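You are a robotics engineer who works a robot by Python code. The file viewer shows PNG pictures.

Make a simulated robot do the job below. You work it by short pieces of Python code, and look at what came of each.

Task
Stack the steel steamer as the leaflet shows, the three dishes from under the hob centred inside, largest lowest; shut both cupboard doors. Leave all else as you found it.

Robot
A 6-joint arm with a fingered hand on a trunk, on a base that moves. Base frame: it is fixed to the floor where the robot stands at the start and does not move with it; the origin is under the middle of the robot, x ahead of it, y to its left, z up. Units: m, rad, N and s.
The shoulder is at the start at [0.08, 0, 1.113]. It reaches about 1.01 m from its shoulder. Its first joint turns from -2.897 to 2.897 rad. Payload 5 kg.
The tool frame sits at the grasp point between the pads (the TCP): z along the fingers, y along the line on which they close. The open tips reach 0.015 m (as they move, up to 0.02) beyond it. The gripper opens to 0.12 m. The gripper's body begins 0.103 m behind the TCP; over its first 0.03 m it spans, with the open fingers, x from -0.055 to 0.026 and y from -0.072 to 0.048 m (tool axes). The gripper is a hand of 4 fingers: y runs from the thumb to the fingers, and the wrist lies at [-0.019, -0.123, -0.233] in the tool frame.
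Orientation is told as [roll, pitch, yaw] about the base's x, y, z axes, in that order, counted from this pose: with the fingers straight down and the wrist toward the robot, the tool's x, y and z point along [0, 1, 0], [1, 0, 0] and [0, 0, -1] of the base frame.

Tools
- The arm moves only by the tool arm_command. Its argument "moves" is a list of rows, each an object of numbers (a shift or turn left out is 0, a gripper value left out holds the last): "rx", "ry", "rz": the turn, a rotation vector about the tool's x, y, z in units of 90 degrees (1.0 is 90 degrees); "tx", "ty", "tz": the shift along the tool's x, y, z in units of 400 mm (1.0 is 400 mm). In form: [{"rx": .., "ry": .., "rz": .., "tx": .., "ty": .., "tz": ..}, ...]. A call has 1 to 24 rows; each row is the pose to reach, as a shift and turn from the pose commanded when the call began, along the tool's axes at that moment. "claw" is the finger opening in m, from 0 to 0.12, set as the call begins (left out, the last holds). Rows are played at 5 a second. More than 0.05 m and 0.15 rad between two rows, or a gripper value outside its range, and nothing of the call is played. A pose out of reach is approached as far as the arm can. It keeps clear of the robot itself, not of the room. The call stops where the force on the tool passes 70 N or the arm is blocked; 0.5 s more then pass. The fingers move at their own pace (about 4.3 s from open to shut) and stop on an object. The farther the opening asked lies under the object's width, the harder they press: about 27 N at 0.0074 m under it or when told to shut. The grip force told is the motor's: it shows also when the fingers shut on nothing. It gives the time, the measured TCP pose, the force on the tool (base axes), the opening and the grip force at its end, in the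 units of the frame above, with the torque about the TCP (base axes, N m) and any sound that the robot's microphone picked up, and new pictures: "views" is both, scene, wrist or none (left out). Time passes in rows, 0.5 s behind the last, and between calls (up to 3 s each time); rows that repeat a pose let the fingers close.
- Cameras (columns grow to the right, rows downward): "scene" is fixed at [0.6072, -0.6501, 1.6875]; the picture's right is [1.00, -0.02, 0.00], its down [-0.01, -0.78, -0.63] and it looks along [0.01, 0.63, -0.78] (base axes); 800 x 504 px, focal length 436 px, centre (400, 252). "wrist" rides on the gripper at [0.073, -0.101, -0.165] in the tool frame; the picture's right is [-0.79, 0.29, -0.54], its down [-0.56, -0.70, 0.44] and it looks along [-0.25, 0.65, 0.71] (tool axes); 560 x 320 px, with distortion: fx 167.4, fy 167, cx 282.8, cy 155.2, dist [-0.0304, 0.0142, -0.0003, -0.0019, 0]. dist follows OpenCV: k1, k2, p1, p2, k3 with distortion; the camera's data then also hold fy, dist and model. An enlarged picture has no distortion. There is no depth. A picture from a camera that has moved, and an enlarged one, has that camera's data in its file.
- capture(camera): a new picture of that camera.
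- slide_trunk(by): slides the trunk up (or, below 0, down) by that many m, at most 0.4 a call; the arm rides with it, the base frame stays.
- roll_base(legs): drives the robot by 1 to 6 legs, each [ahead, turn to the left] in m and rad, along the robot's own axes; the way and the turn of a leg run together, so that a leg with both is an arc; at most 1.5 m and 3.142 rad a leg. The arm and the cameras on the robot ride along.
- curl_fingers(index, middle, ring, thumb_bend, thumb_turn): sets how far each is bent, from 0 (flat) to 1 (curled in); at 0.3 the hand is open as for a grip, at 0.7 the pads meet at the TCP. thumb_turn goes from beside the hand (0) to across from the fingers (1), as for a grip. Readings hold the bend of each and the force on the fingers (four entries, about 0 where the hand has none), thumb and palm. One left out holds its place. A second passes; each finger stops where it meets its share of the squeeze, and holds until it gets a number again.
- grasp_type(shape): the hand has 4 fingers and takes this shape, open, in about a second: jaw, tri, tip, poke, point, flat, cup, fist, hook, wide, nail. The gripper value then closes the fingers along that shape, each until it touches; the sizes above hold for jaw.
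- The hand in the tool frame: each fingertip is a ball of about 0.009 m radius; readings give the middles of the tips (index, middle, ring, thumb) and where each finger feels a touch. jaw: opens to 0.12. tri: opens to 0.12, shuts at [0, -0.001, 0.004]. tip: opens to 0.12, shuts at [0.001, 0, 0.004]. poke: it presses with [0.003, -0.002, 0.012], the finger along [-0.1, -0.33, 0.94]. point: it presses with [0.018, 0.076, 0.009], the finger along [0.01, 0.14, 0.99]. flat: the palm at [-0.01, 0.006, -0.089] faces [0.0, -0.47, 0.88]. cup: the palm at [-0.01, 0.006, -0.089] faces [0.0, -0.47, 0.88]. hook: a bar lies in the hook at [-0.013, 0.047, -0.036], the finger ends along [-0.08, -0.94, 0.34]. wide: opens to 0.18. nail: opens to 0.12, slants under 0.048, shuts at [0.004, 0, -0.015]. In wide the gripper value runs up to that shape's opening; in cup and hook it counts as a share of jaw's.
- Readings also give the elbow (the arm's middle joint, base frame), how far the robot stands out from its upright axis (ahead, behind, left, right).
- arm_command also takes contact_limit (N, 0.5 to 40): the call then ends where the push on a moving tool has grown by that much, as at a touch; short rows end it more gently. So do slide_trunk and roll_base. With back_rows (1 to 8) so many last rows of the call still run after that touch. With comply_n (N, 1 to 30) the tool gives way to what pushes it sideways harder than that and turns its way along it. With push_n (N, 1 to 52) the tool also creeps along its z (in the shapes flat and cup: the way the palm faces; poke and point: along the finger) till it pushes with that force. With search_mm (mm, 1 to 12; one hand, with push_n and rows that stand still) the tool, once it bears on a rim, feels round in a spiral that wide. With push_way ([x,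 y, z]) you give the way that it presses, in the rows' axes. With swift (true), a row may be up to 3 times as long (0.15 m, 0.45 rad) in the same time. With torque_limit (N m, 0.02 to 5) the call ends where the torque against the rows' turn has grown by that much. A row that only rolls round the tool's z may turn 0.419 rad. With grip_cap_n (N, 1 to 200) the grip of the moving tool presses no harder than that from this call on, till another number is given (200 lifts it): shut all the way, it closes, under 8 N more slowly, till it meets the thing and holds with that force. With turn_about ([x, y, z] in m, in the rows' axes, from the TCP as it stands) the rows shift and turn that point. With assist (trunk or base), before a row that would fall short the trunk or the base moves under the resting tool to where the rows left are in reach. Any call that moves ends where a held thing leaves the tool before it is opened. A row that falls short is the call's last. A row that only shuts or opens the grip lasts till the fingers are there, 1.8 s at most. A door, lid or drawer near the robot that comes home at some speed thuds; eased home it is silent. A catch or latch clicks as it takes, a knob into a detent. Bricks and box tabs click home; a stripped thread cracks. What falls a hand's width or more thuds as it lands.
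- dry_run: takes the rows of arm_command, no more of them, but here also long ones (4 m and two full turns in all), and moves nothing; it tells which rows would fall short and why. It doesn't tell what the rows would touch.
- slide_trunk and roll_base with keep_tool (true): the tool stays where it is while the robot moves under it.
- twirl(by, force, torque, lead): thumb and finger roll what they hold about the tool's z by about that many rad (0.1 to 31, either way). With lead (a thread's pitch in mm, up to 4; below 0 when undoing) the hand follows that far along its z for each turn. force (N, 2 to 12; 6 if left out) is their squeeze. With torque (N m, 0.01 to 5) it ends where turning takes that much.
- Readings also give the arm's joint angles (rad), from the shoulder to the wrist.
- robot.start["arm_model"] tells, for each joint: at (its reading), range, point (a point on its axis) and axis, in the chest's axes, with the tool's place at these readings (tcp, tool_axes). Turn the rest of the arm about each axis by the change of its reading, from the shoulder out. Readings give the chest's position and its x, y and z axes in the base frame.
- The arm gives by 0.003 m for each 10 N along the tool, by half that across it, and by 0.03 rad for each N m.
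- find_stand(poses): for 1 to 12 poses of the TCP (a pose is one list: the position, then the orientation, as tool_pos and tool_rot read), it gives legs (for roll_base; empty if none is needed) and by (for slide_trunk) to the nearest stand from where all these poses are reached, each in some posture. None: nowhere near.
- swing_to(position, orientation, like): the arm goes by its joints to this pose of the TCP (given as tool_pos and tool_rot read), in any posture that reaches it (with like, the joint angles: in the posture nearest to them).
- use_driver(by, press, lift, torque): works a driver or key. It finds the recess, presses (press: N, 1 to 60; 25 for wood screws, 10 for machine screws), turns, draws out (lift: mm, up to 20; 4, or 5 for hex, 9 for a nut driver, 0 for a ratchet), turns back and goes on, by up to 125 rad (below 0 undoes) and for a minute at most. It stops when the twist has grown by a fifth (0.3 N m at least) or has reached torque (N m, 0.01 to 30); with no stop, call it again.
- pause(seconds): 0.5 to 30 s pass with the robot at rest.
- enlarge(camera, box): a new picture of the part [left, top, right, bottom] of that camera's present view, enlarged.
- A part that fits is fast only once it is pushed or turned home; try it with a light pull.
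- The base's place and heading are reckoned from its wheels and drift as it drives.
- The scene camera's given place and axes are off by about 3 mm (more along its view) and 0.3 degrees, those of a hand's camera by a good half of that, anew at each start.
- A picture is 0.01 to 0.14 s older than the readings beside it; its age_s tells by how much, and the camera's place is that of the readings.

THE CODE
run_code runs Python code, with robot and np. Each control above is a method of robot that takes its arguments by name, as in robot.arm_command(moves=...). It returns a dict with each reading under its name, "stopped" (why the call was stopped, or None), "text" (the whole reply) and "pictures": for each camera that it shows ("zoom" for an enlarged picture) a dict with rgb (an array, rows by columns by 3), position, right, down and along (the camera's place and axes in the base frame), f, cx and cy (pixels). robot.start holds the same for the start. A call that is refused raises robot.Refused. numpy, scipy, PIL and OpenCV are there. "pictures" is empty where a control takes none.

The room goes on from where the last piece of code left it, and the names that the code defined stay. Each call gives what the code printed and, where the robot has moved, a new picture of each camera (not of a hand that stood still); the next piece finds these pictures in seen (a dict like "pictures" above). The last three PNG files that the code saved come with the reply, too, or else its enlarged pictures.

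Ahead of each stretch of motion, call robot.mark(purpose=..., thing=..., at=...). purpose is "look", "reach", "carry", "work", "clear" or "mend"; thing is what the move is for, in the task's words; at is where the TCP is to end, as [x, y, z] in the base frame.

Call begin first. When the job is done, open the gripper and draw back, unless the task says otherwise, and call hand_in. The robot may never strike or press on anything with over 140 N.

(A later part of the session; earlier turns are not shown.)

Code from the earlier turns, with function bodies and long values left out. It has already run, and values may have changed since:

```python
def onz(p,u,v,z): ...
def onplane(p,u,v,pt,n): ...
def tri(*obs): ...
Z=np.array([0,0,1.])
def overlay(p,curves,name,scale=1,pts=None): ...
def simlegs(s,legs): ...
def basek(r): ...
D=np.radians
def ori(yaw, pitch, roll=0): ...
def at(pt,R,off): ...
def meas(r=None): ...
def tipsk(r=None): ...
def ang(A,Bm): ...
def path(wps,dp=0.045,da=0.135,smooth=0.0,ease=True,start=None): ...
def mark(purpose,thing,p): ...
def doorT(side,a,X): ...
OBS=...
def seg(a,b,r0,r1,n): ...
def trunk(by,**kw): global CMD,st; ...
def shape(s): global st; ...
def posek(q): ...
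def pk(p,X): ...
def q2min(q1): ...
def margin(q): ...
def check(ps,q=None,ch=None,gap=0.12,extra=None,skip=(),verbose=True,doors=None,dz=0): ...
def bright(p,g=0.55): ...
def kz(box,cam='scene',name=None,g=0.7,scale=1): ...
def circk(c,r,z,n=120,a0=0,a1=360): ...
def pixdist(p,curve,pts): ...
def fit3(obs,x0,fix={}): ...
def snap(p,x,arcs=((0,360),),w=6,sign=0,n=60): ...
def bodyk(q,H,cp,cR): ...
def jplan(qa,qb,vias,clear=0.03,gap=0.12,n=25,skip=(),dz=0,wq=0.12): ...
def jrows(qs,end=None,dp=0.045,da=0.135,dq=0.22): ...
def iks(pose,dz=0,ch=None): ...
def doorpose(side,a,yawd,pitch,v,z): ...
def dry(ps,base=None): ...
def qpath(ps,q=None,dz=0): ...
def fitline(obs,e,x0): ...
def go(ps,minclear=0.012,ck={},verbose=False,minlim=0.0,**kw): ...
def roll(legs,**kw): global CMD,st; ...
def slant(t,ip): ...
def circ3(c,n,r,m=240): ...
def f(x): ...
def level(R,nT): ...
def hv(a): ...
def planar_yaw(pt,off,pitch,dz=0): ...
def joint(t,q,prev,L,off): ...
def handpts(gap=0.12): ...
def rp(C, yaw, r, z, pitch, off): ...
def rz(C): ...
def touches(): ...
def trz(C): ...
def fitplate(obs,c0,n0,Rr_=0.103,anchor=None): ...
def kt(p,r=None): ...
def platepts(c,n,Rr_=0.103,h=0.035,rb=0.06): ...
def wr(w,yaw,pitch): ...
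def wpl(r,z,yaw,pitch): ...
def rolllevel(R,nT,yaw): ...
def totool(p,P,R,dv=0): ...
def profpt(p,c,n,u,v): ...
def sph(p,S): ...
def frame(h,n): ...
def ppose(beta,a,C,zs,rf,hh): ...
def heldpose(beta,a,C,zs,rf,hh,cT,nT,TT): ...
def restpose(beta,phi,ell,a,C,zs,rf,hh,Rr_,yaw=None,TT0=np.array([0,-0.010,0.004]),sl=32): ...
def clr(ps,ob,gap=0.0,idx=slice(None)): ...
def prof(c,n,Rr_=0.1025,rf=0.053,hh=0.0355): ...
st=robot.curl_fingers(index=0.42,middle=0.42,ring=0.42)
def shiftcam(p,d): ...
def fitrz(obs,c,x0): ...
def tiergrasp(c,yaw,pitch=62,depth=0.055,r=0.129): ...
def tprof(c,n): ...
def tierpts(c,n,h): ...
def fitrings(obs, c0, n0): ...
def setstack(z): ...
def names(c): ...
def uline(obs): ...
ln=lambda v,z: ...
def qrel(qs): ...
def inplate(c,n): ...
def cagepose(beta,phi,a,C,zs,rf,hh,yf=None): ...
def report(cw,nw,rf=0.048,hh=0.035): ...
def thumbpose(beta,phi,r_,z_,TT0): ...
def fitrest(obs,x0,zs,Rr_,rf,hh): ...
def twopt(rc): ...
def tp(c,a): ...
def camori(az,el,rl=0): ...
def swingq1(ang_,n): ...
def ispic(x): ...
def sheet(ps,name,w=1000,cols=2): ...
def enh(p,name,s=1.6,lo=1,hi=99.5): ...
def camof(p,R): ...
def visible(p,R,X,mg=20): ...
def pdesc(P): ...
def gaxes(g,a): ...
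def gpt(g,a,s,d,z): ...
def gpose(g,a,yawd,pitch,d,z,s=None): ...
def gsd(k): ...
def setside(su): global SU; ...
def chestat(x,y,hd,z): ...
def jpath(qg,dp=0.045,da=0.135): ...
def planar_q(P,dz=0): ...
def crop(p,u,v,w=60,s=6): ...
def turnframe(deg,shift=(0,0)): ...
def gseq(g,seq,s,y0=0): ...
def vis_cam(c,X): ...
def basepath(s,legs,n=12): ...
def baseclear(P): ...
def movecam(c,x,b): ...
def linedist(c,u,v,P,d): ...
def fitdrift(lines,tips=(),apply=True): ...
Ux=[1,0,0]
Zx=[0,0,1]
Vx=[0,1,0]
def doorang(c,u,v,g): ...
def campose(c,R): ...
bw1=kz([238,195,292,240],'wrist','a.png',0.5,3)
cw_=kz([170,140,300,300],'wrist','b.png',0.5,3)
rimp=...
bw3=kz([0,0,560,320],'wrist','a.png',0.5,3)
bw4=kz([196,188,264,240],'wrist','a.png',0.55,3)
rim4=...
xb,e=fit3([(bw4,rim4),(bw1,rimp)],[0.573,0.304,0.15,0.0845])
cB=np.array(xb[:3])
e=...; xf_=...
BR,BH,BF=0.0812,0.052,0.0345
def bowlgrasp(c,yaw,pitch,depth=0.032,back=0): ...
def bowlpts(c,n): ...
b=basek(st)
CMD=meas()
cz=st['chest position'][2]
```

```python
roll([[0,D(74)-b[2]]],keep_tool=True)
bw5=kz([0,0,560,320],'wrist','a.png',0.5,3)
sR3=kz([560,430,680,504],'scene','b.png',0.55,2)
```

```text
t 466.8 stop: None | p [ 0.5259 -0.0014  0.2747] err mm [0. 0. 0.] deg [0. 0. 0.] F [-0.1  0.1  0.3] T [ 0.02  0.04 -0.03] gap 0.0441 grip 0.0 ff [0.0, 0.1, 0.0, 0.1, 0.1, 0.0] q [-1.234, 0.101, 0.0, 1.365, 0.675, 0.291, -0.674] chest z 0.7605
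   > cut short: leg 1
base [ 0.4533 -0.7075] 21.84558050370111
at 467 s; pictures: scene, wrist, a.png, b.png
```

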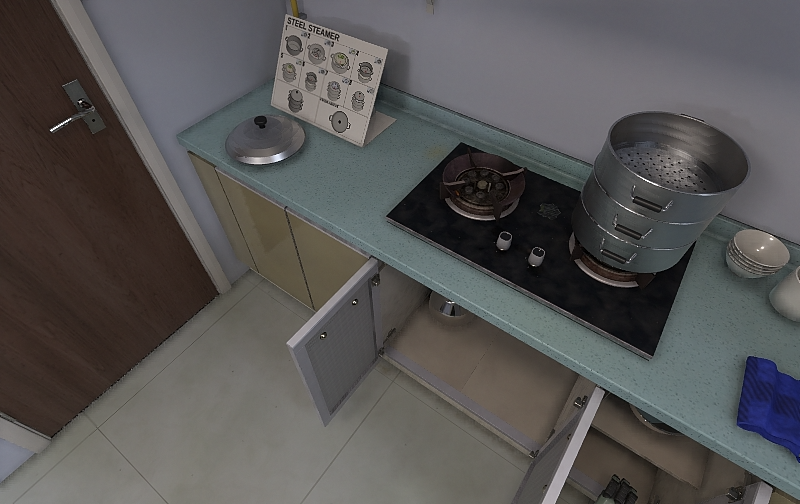

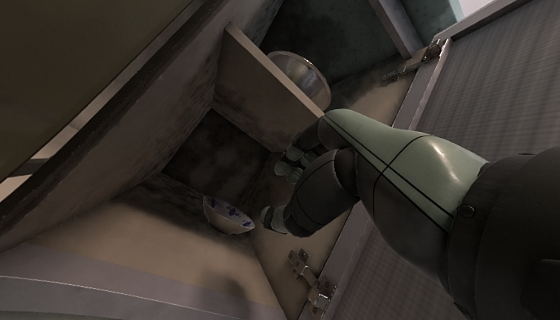

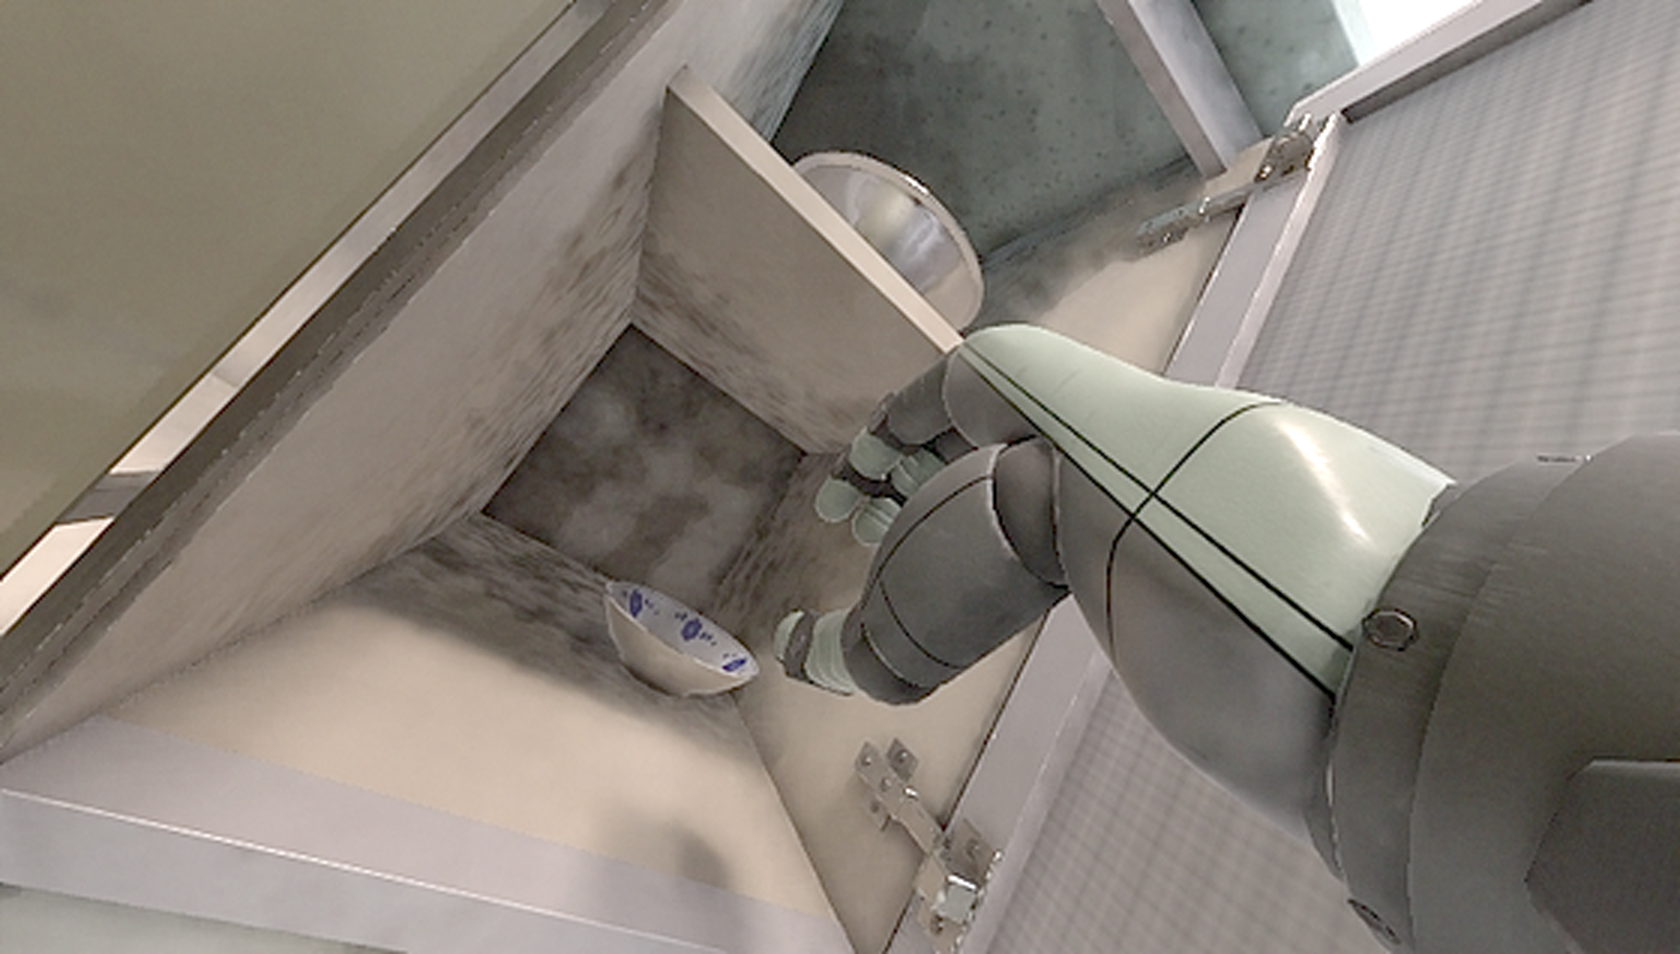

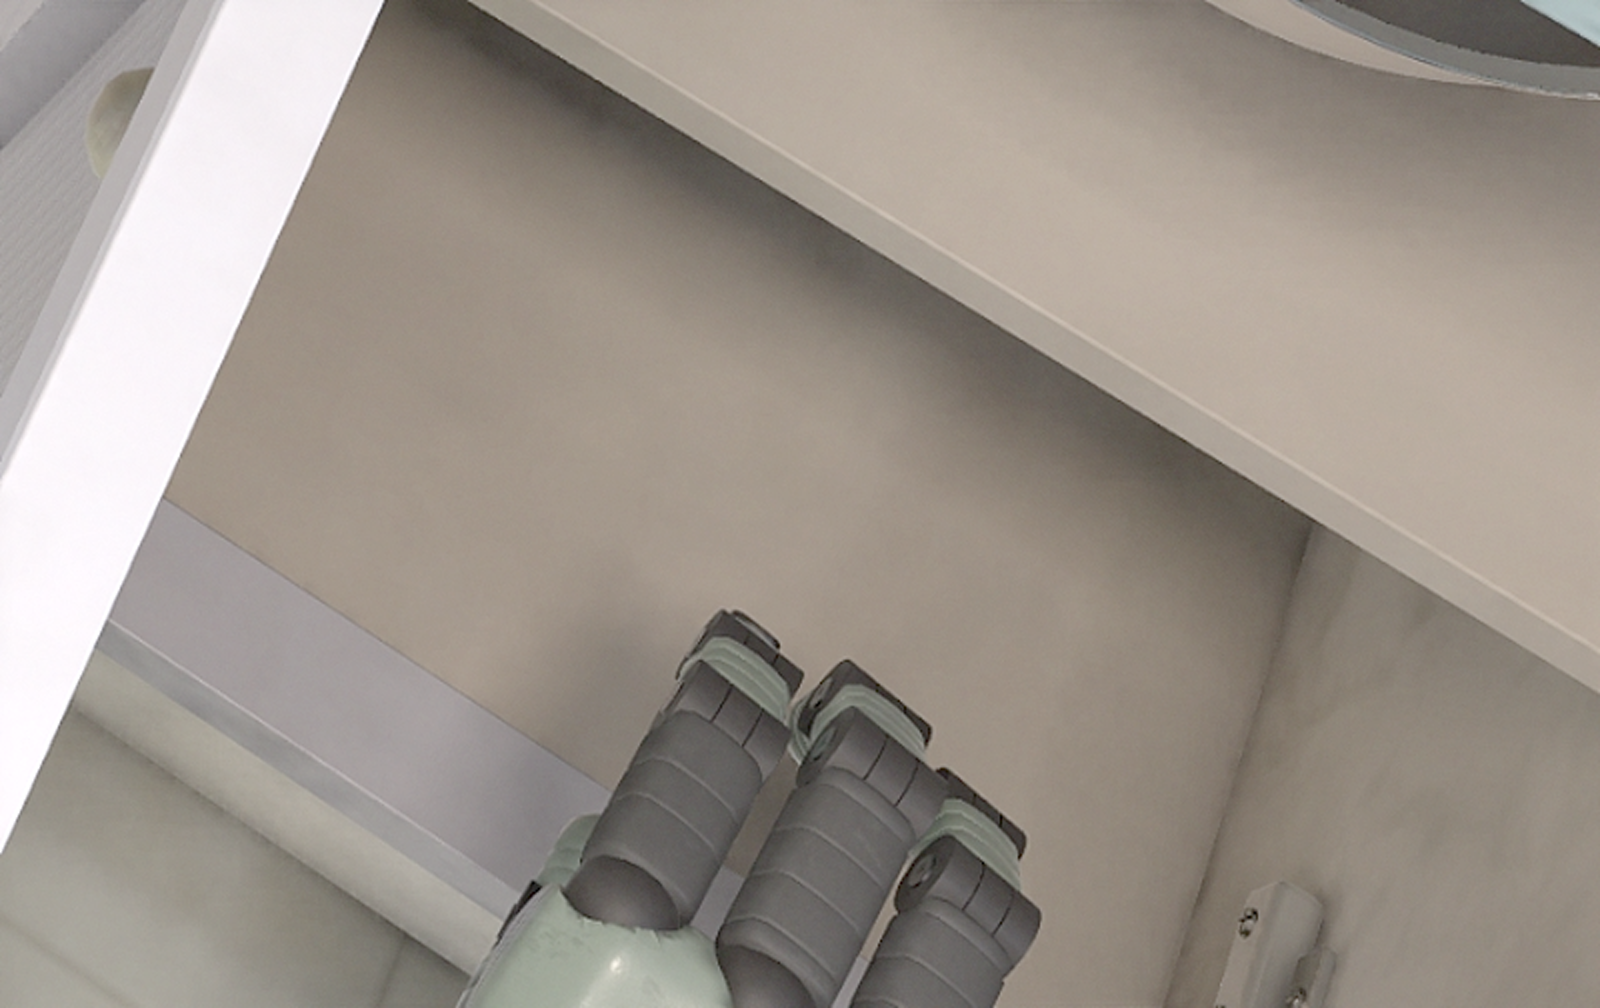

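```python
print(st['text'][-600:])
CMD=meas()
P2_=(np.array([0.525,0.085,0.285]),ori(82,30))
b=basek(st)
for hd in(22,40,60,74): check([P2_],ch=chestat(b[0],b[1],hd,cz),gap=0.045,skip=tuple(OBS))
go(path([P2_],dp=0.035),ck=dict(gap=0.045))
roll([[0,D(74)-b[2]]],keep_tool=True)
bw5=kz([0,0,560,320],'wrist','a.png',0.5,3)
sR3=kz([560,400,700,504],'scene','b.png',0.55,2)
```

```text
41
gripper_force: 0.0
shape: jaw
bend: [0.55, 0.55, 0.55, 0.55, 1.0]
finger forces: [0.0, 0.1, 0.0, 0.1, 0.1, 0.0]
fingertips: [[0.0078, 0.031, 0.005], [-0.014, 0.0315, 0.0048], [-0.0365, 0.032, -0.0001], [-0.0004, -0.0335, 0.0043]]
joint angles: [-1.234, 0.101, 0.0, 1.365, 0.675, 0.291, -0.674]
elbow: [0.889, -0.8535, 0.3592]
trunk travel left (down, up): [-0.04, 0.8]
robot x, y, heading: [0.768, -0.9004, -0.248]
stands out: [0.383, 0.296, 0.665, 0.338]
chest position: [0.769, -0.9005, 0.7605]
chest axes: [[0.9696, -0.2448, 0.0], [0.2448, 0.9696, -0.0001], [0.0, 0.0001, 1.0]]
cut short: leg 1
0 [0.525 0.085 0.285] [-1.23  0.34  1.07  0.56  0.34 -0.56] lim 1.04 step 0.29 self 0.093
0 [0.525 0.085 0.285] [-0.89  0.27  1.17  0.55  0.3  -0.55] lim 0.62 step 0.35 self 0.086
0 [0.525 0.085 0.285] [-0.49  0.22  1.24  0.43  0.26 -0.43] lim 0.50 step 0.74 self 0.081
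0 [0.525 0.085 0.285] [-0.21  0.2   1.26  0.29  0.24 -0.29] lim 0.48 step 1.03 self 0.080
rows 4 clear 0.047 lim 0.86 step 0.11 every row is in reach
t 468.0 stop: None | p [0.5251 0.0835 0.2845] err mm [ 0.1 -1.5 -0.5] deg [0.08 0.25 0.22] F [ 0.5 -0.2 -0.5] T [ 0.    0.01 -0.02] gap 0.0441 grip 0.1 ff [0.1, 0.0, 0.1, 0.0, 0.0, 0.0] q [-1.229, 0.333, 0.0, 1.073, 0.557, 0.337, -0.548] chest z 0.7605
   > joints allow a turn about the tool's z of: [2.793, 0.0]
t 476.1 stop: None | p [0.5507 0.0811 0.2846] err mm [0. 0. 0.] deg [0. 0. 0.] F [-0.5  0.4  0.4] T [ 0.03 -0.    0.02] gap 0.0441 grip 0.0 ff [0.0, 0.1, 0.1, 0.0, 0.1, 0.1] q [-0.206, 0.199, 0.0, 1.265, 0.281, 0.236, -0.281] chest z 0.7605
base [ 0.4534 -0.7089] 72.15127491618739
at 476 s; pictures: scene, wrist, a.png, b.png
```

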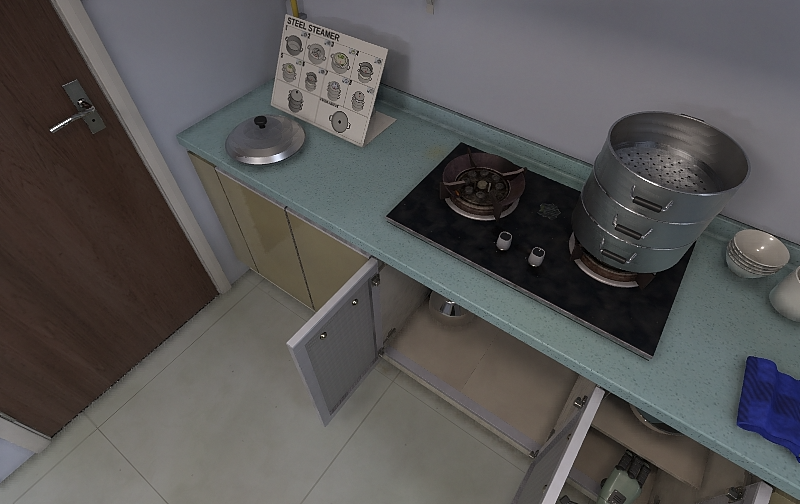

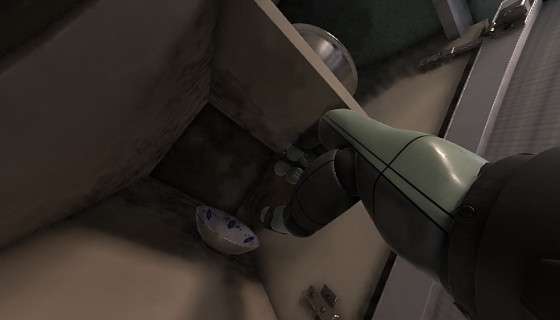

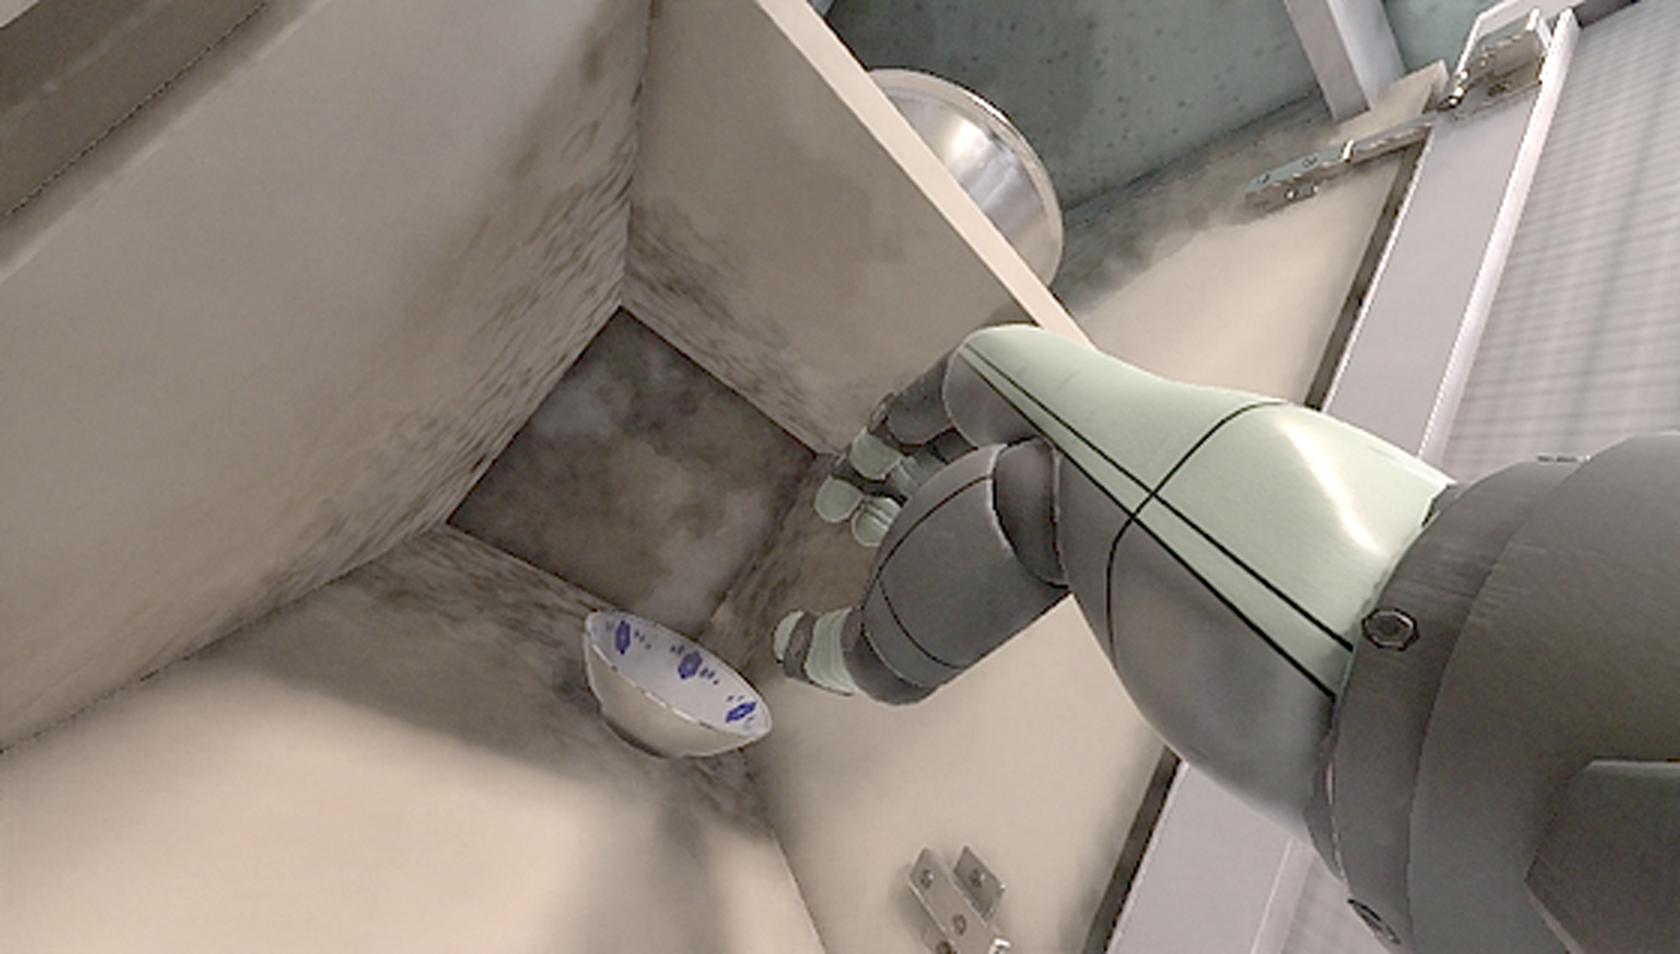

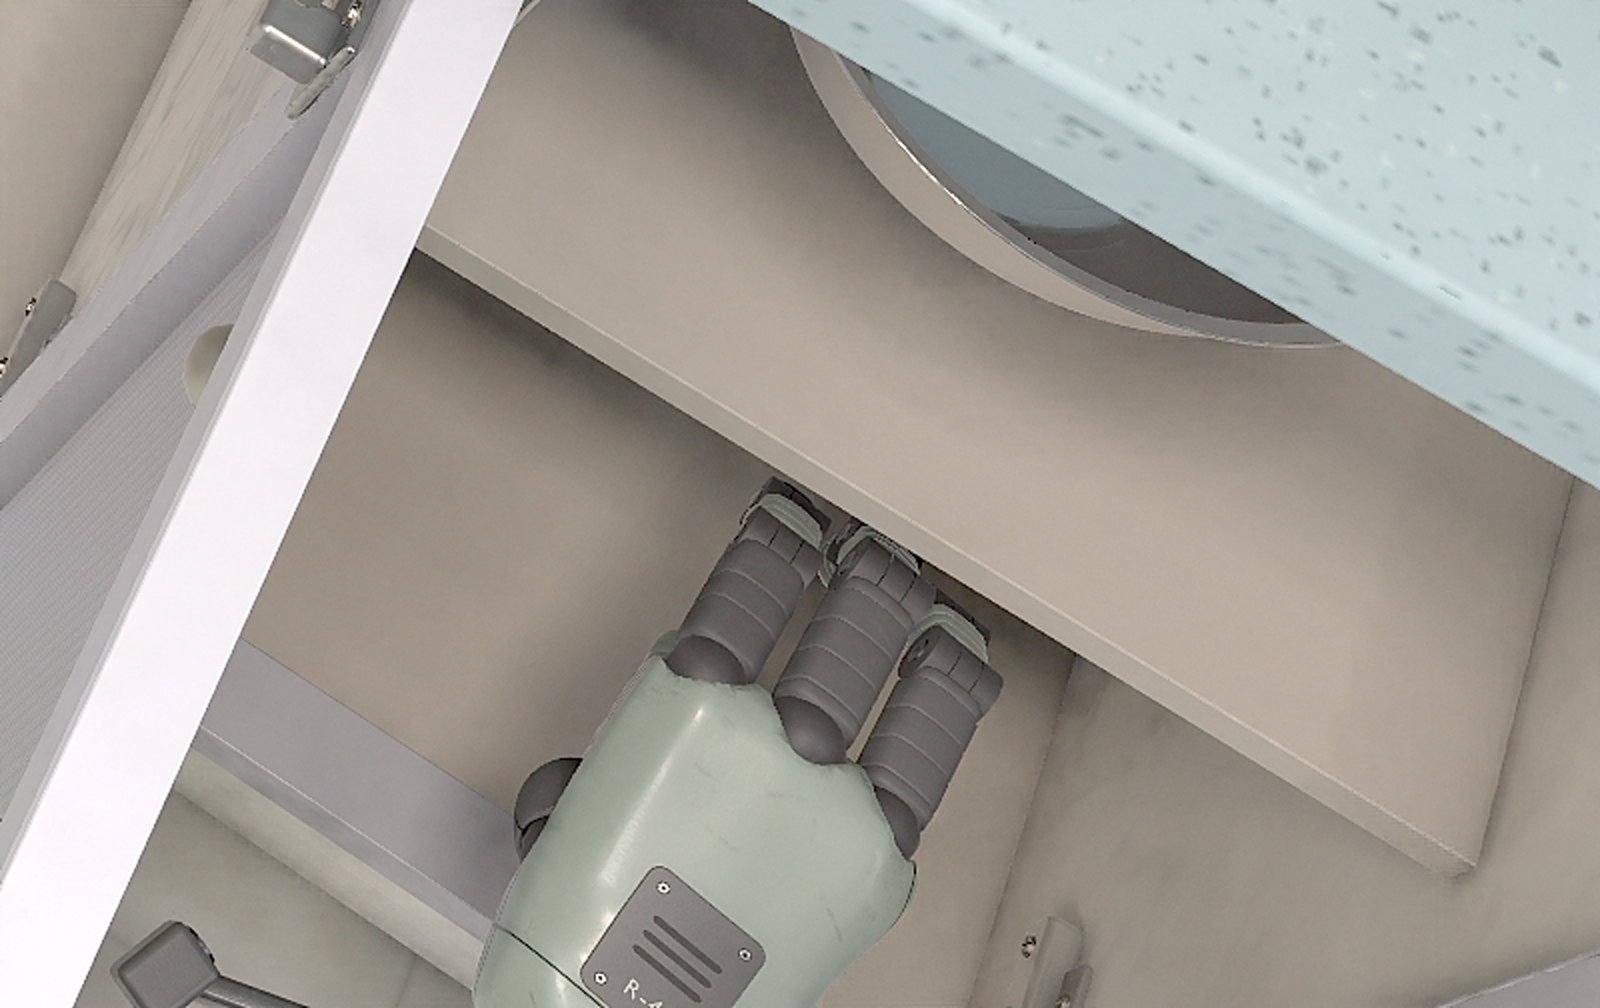

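```python
def ptlines(c,obs):
    L=[]
    for (u,v),X in obs:
        d=np.array(X)-np.array(c['position']);h=np.cross(d,Z);h/=np.linalg.norm(h)
        L+=[(c,u,v,X,Zx),(c,u,v,X,h)]
    return L
PTS=[onplane(bw3,636,324,[0,0.57,0],Vx),onplane(bw3,487,512,[0,0.57,0],Vx),onplane(bw3,810,454,[0,0.57,0],Vx),np.array([0.5295,0.3453,0.148]),np.array([0.5966,0.3528,0.1482]),onplane(bw3,872,762,[0.666,0,0],Ux),onplane(bw3,900,757,[0.666,0,0],Ux),onplane(bw3,1153,227,[0.66,0,0],Ux)]
print(np.round(PTS,3))
x_=fitdrift(ptlines(bw5,zip([(621,307),(446,523),(818,455),(622.5,637),(690,664),(925,878),(977,880),(1265,181)],PTS)))
CMD=meas();b=basek(st);print(pdesc(CMD),b[:2],np.degrees(b[2]))
e=simlegs(b,[(0.088,0)]);print(e[:2],np.linalg.norm(e[:2]-[0.34,-0.33]),np.linalg.norm(e[:2]-[0.62,-0.319]))
check([(CMD[0]+np.r_[e[:2]-b[:2],0],CMD[1])],ch=chestat(e[0],e[1],np.degrees(e[2]),cz),gap=0.045)
```

```text
[[0.351 0.57  0.425]
 [0.349 0.57  0.113]
 [0.671 0.57  0.422]
 [0.53  0.345 0.148]
 [0.597 0.353 0.148]
 [0.666 0.097 0.183]
 [0.666 0.077 0.199]
 [0.66  0.092 0.66 ]]
drift [-0.002   0.0017] 1.8208458458487575 res mm [-0.2  4.5  1.   2.9 -0.8  1.7 -0.1 -0.3 -0.8 -1.2 -1.   2.9  2.6  0.6  0.1  0.9]
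(array([0.5235, 0.0855, 0.2846]), 'yaw 82.1 pitch 60.0', 'x', array([-0.99,  0.14,  0.  ])) [ 0.4514 -0.7072] 73.97212076203614
[ 0.4757 -0.6226] 0.3225328261885816 0.33614508178157954
0 [0.548 0.17  0.285] [-0.21  0.2   1.26  0.28  0.24 -0.28] lim 0.48 step 0.01 shelfR 0.041 doorRr 0.049
at 476 s; pictures: none, as the robot has not moved
```

```python
roll([[0.088,0]])
trunk(0.724-st['chest position'][2])
bw6=kz([150,190,300,300],'wrist','a.png',0.55,3)
bw7=kz([0,0,560,320],'wrist','b.png',0.5,3)
```

```text
t 477.3 stop: None | p [0.5482 0.1696 0.2847] err mm [0. 0. 0.] deg [0. 0. 0.] F [ 0.3  1.  -0.2] T [-0.02  0.01 -0.01] gap 0.0441 grip 0.1 ff [0.0, 0.0, 0.0, 0.1, 0.0, 0.1] q [-0.206, 0.199, 0.0, 1.267, 0.281, 0.236, -0.281] chest z 0.7597
base [ 0.4758 -0.6214] 73.85752920300999
t 478.1 stop: None | p [0.5494 0.1695 0.2723] err mm [ 1.2 -0.1  0.4] deg [ 0.17 -0.02  0.06] F [ 0.5  0.3 -0.2] T [-0.03  0.02 -0.01] gap 0.0441 grip 0.1 ff [0.0, 0.0, 0.0, 0.0, 0.1, 0.1] q [-0.206, 0.199, 0.0, 1.269, 0.283, 0.234, -0.283] chest z 0.7469
   > out of reach, approached as far as the arm can: row 1 (row 1: the arm would meet the robot's body; short by 0.022 m and 0.0 rad)
at 478 s; pictures: scene, wrist, a.png, b.png
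```

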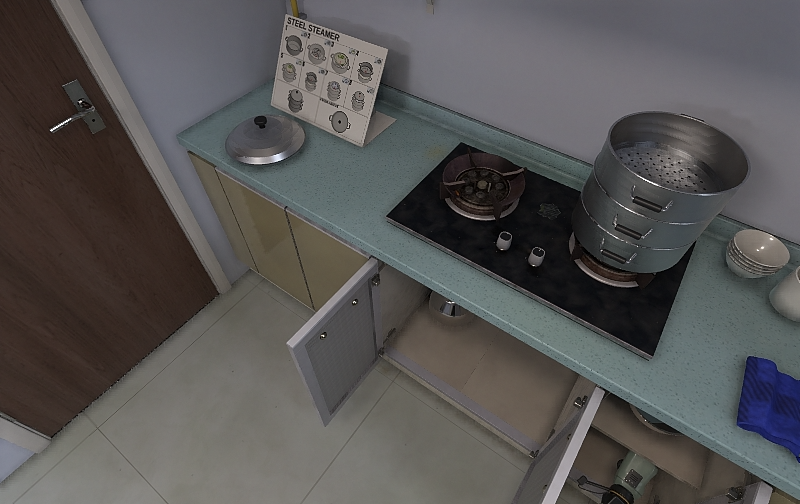

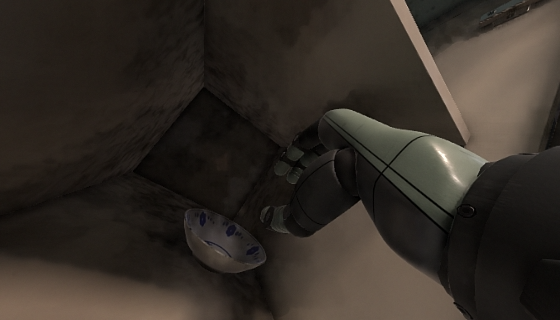

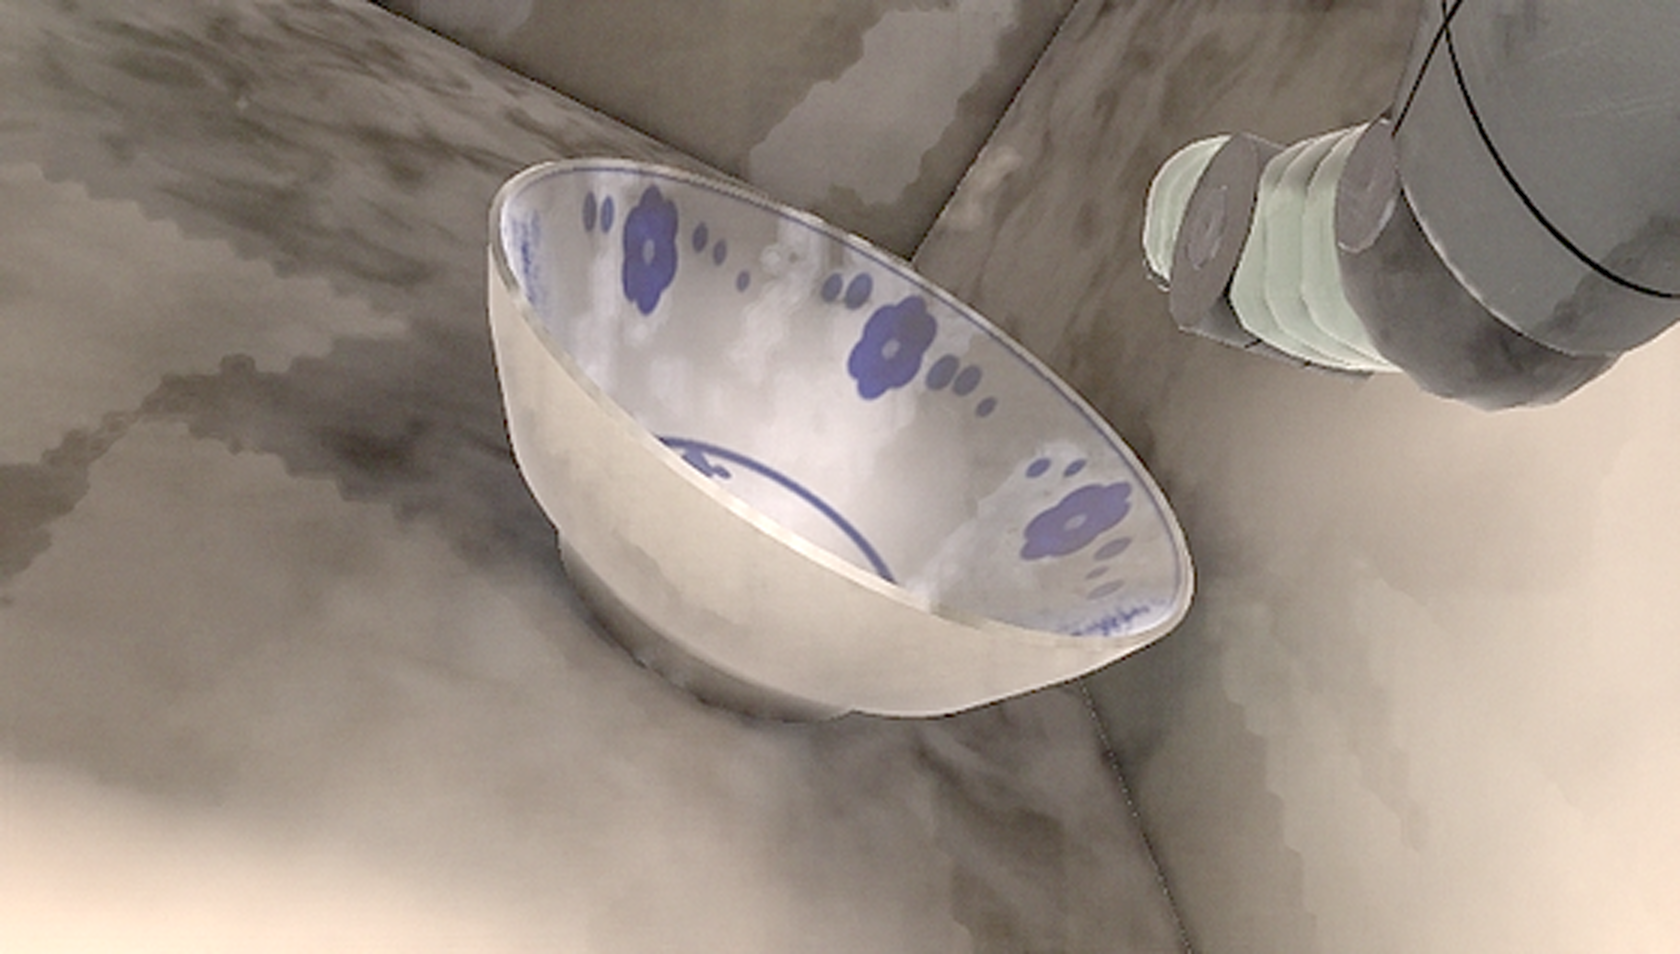

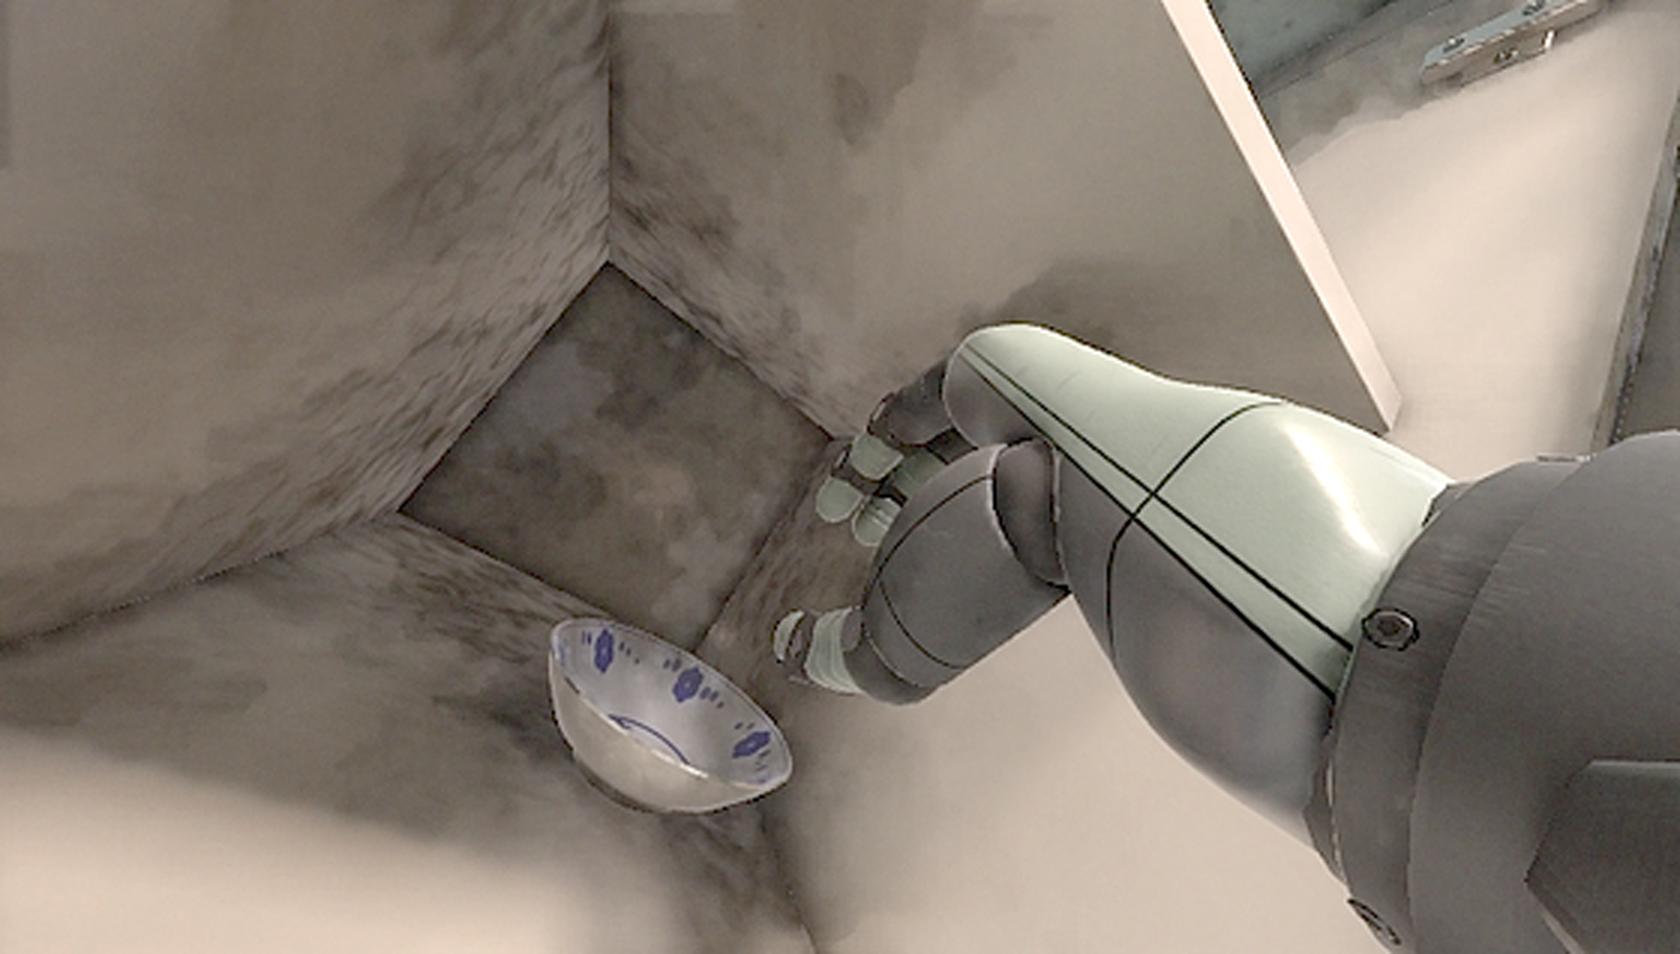

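```python
rim6=[(491,215),(503,183),(545,162),(600,159),(680,168),(760,191),(840,225),(920,266),(1000,322),(1070,381),(1130,448),(1175,520),(1194,580),(1180,622),(1140,644),(1080,644),(1000,632),(920,607),(840,573),(760,529),(680,472),(610,410),(550,346),(505,277)]
x6,e=fit3([(bw6,rim6)],[0.57,0.29,0.16,BR],fix={3:BR});print(x6,e)
x6b,e=fit3([(bw6,rim6),(bw4,rim4),(bw1,rimp)],[0.57,0.29,0.16,BR]);print(x6b,e)
overlay(bw6,[circ3(x6[:3],Z,BR),circ3(x6[:3]-Z*BH,Z,BF)],'a.png')
CMD=meas();check([CMD],gap=0.045,skip=tuple(OBS))
cB=np.array(x6[:3])
for yaw in(78,84):
  for pit in(43,46,49,52):
    W_=[bowlgrasp(cB,yaw,pit,0.031,back=bk) for bk in(0.06,0.045,0.03,0.015,0)]
    o=check(W_,gap=0.026,verbose=False);o2=check(W_,gap=0.026,verbose=False,skip=tuple(OBS))
    print(yaw,pit,'clear',np.round([x[1] for x in o],3),'self',np.round([x[1] for x in o2],3),'q4',np.round(o[-1][0][3],2),'q5',np.round([x[0][4] for x in o],2),'q6',np.round([x[0][5] for x in o],2),dry(W_)[:150])
```

```text
[0.5682 0.2907 0.162  0.0812] 0.0007282247236003874
[0.5689 0.2898 0.1624 0.0811] 0.0006452769593696188
0 [0.549 0.169 0.272] [-0.2   0.2   1.27  0.27  0.23 -0.27] lim 0.48 step 0.01 self 0.066
78 43 clear [0.048 0.037 0.025 0.013 0.001] self [0.075 0.081 0.091 0.106 0.138] q4 0.34 q5 [0.97 0.77 0.6  0.47 0.34] q6 [0.22 0.26 0.31 0.39 0.54] every row is in reach
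78 46 clear [0.049 0.037 0.026 0.014 0.002] self [0.079 0.085 0.093 0.106 0.127] q4 0.51 q5 [1.4  1.1  0.84 0.63 0.46] q6 [0.18 0.2  0.23 0.29 0.39] every row is in reach
78 49 clear [0.05  0.038 0.027 0.015 0.003] self [0.084 0.09  0.097 0.108 0.125] q4 0.6 q5 [1.9  1.59 1.23 0.9  0.63] q6 [0.19 0.17 0.18 0.21 0.28] every row is in reach
78 52 clear [0.051 0.039 0.027 0.016 0.004] self [0.09  0.095 0.102 0.112 0.127] q4 0.66 q5 [-0.86 -1.07 -1.38 -1.8  -2.23] q6 [-0.23 -0.19 -0.17 -0.17 -0.2 ] every row is in reach
84 43 clear [0.035 0.029 0.025 0.013 0.001] self [0.074 0.08  0.09  0.105 0.135] q4 0.37 q5 [0.01 0.01 0.   0.   0.  ] q6 [0.13 0.19 0.26 0.35 0.5 ] every row is in reach
84 46 clear [0.036 0.032 0.026 0.014 0.002] self [0.079 0.084 0.092 0.105 0.125] q4 0.52 q5 [0.04 0.01 0.01 0.   0.  ] q6 [0.03 0.09 0.16 0.24 0.35] every row is in reach
84 49 clear [0.036 0.036 0.027 0.015 0.003] self [0.084 0.089 0.096 0.107 0.124] q4 0.61 q5 [-0.02 -0.38  0.02  0.01  0.  ] q6 [-0.06 -0.    0.06  0.13  0.23] would fall short: row 1 (row 1: the arm can't take that pose from this posture; short by 0.024 m and 0.087 rad; another posture of the arm reaches the
84 52 clear [0.036 0.036 0.027 0.016 0.004] self [0.09  0.095 0.101 0.111 0.126] q4 0.67 q5 [-0.01 -0.01 -0.03  0.03  0.01] q6 [-0.15 -0.09 -0.03  0.04  0.12] would fall short: row 1, 2, 4 (row 1: the arm can't take that pose from this posture; short by 0.038 m and 0.157 rad; another posture of the arm reach
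at 478 s; pictures: scene, wrist, a.png
```

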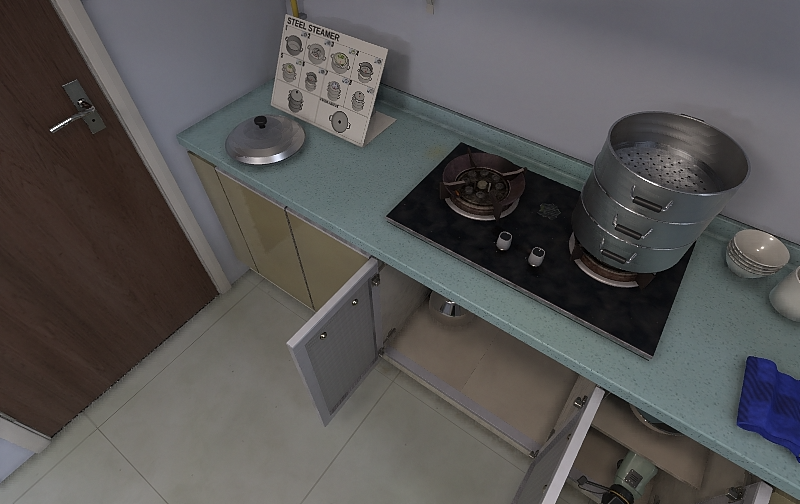

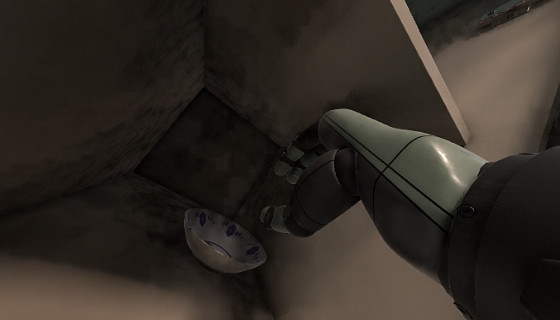

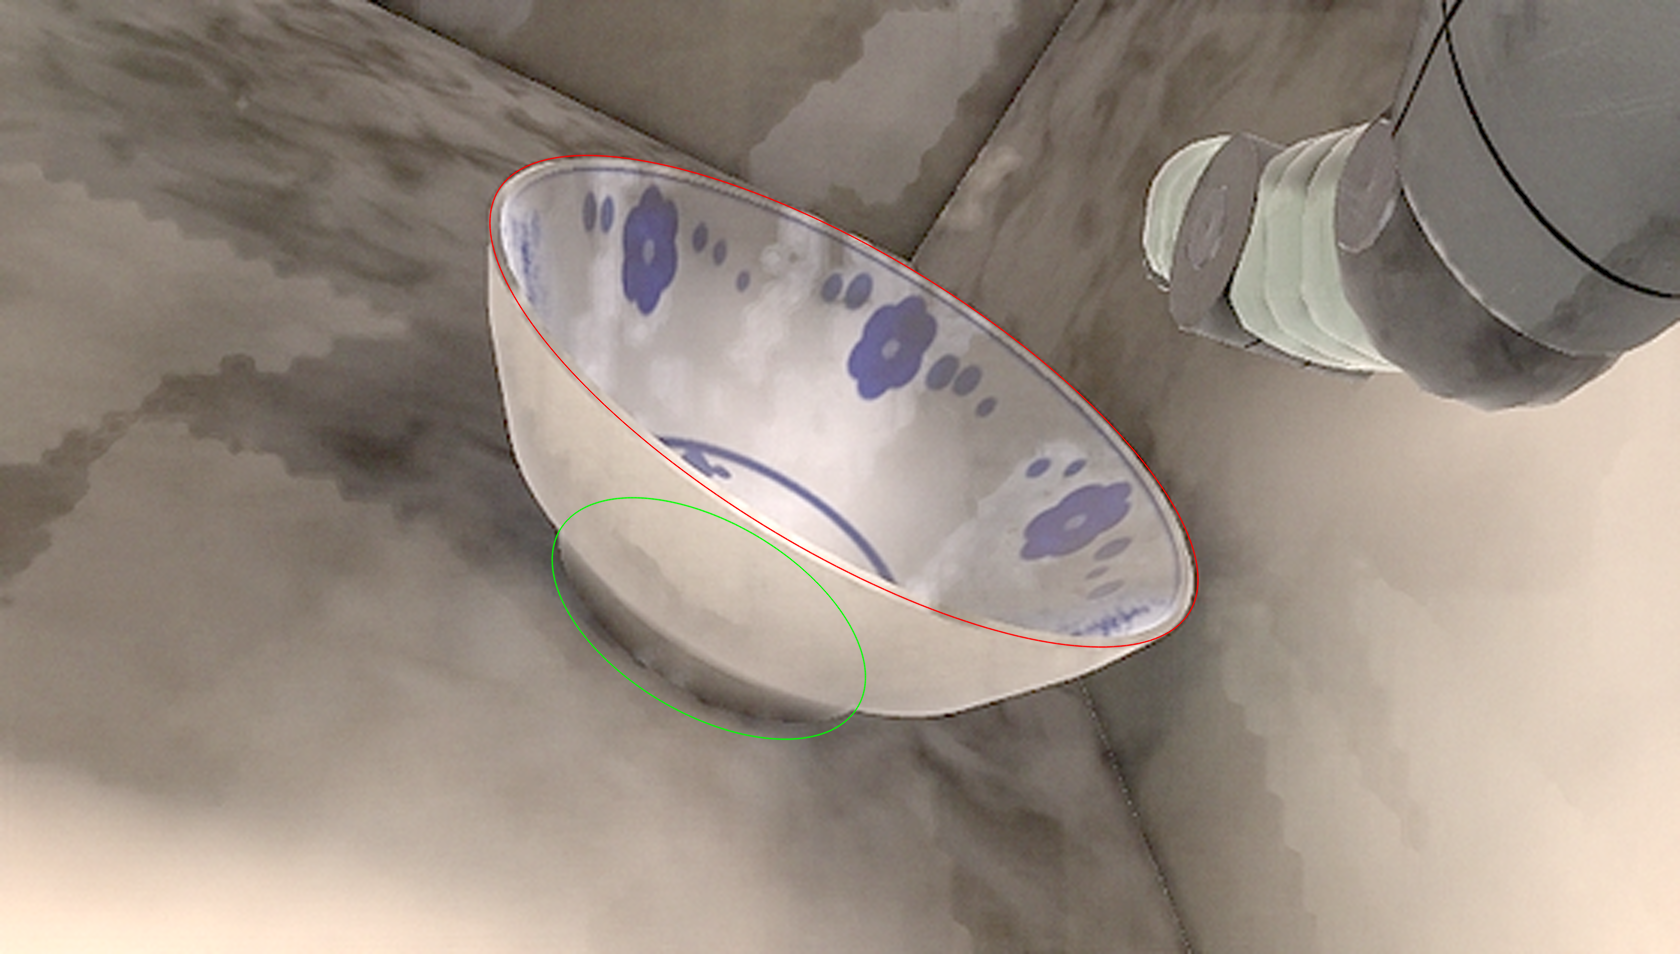

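```python
BH,BF=0.050,0.034
cB=np.array([0.5685,0.2903,0.1622])
PG=bowlgrasp(cB,83,44.5,0.030,back=0.048);G=bowlgrasp(cB,83,44.5,0.030)
mid=(np.array([0.556,0.190,0.228]),ori(82.5,37))
mark('reach','the third dish (blue bowl)',G[0])
go(path([mid,PG],dp=0.02,da=0.05,smooth=0.5),ck=dict(gap=0.03),claw=0.026)
bw8=kz([170,130,330,260],'wrist',None,0.55,3)
overlay(bw8,[circ3(cB,Z,BR),circ3(cB-Z*BH,Z,BF)],'a.png',pts=tipsk());rz(cB)
```

```text
rows 7 clear 0.037 lim 0.49 step 0.05 every row is in reach
t 479.8 stop: None | p [0.5536 0.198  0.1782] err mm [-0.5  0.4  0. ] deg [0.17 0.06 0.05] F [-0.  -0.3 -1.6] T [0.02 0.04 0.02] gap 0.0257 grip 0.0 ff [0.0, 0.0, 0.1, 0.1, 0.0, 0.0] q [-0.19, 0.342, 0.0, 0.97, 0.241, 0.136, -0.234] chest z 0.747
   > joints allow a turn about the tool's z of: [0.0, 0.0]
tips r,z [[0.0758, 0.1908], [0.0748, 0.1903], [0.0847, 0.1945], [0.1073, 0.1597]] [[0.0084, 0.022, 0.0045], [-0.0143, 0.0222, 0.0054], [-0.0362, 0.0223, -0.0006], [-0.0002, -0.0229, 0.003]]
at 480 s; pictures: scene, wrist, a.png
```

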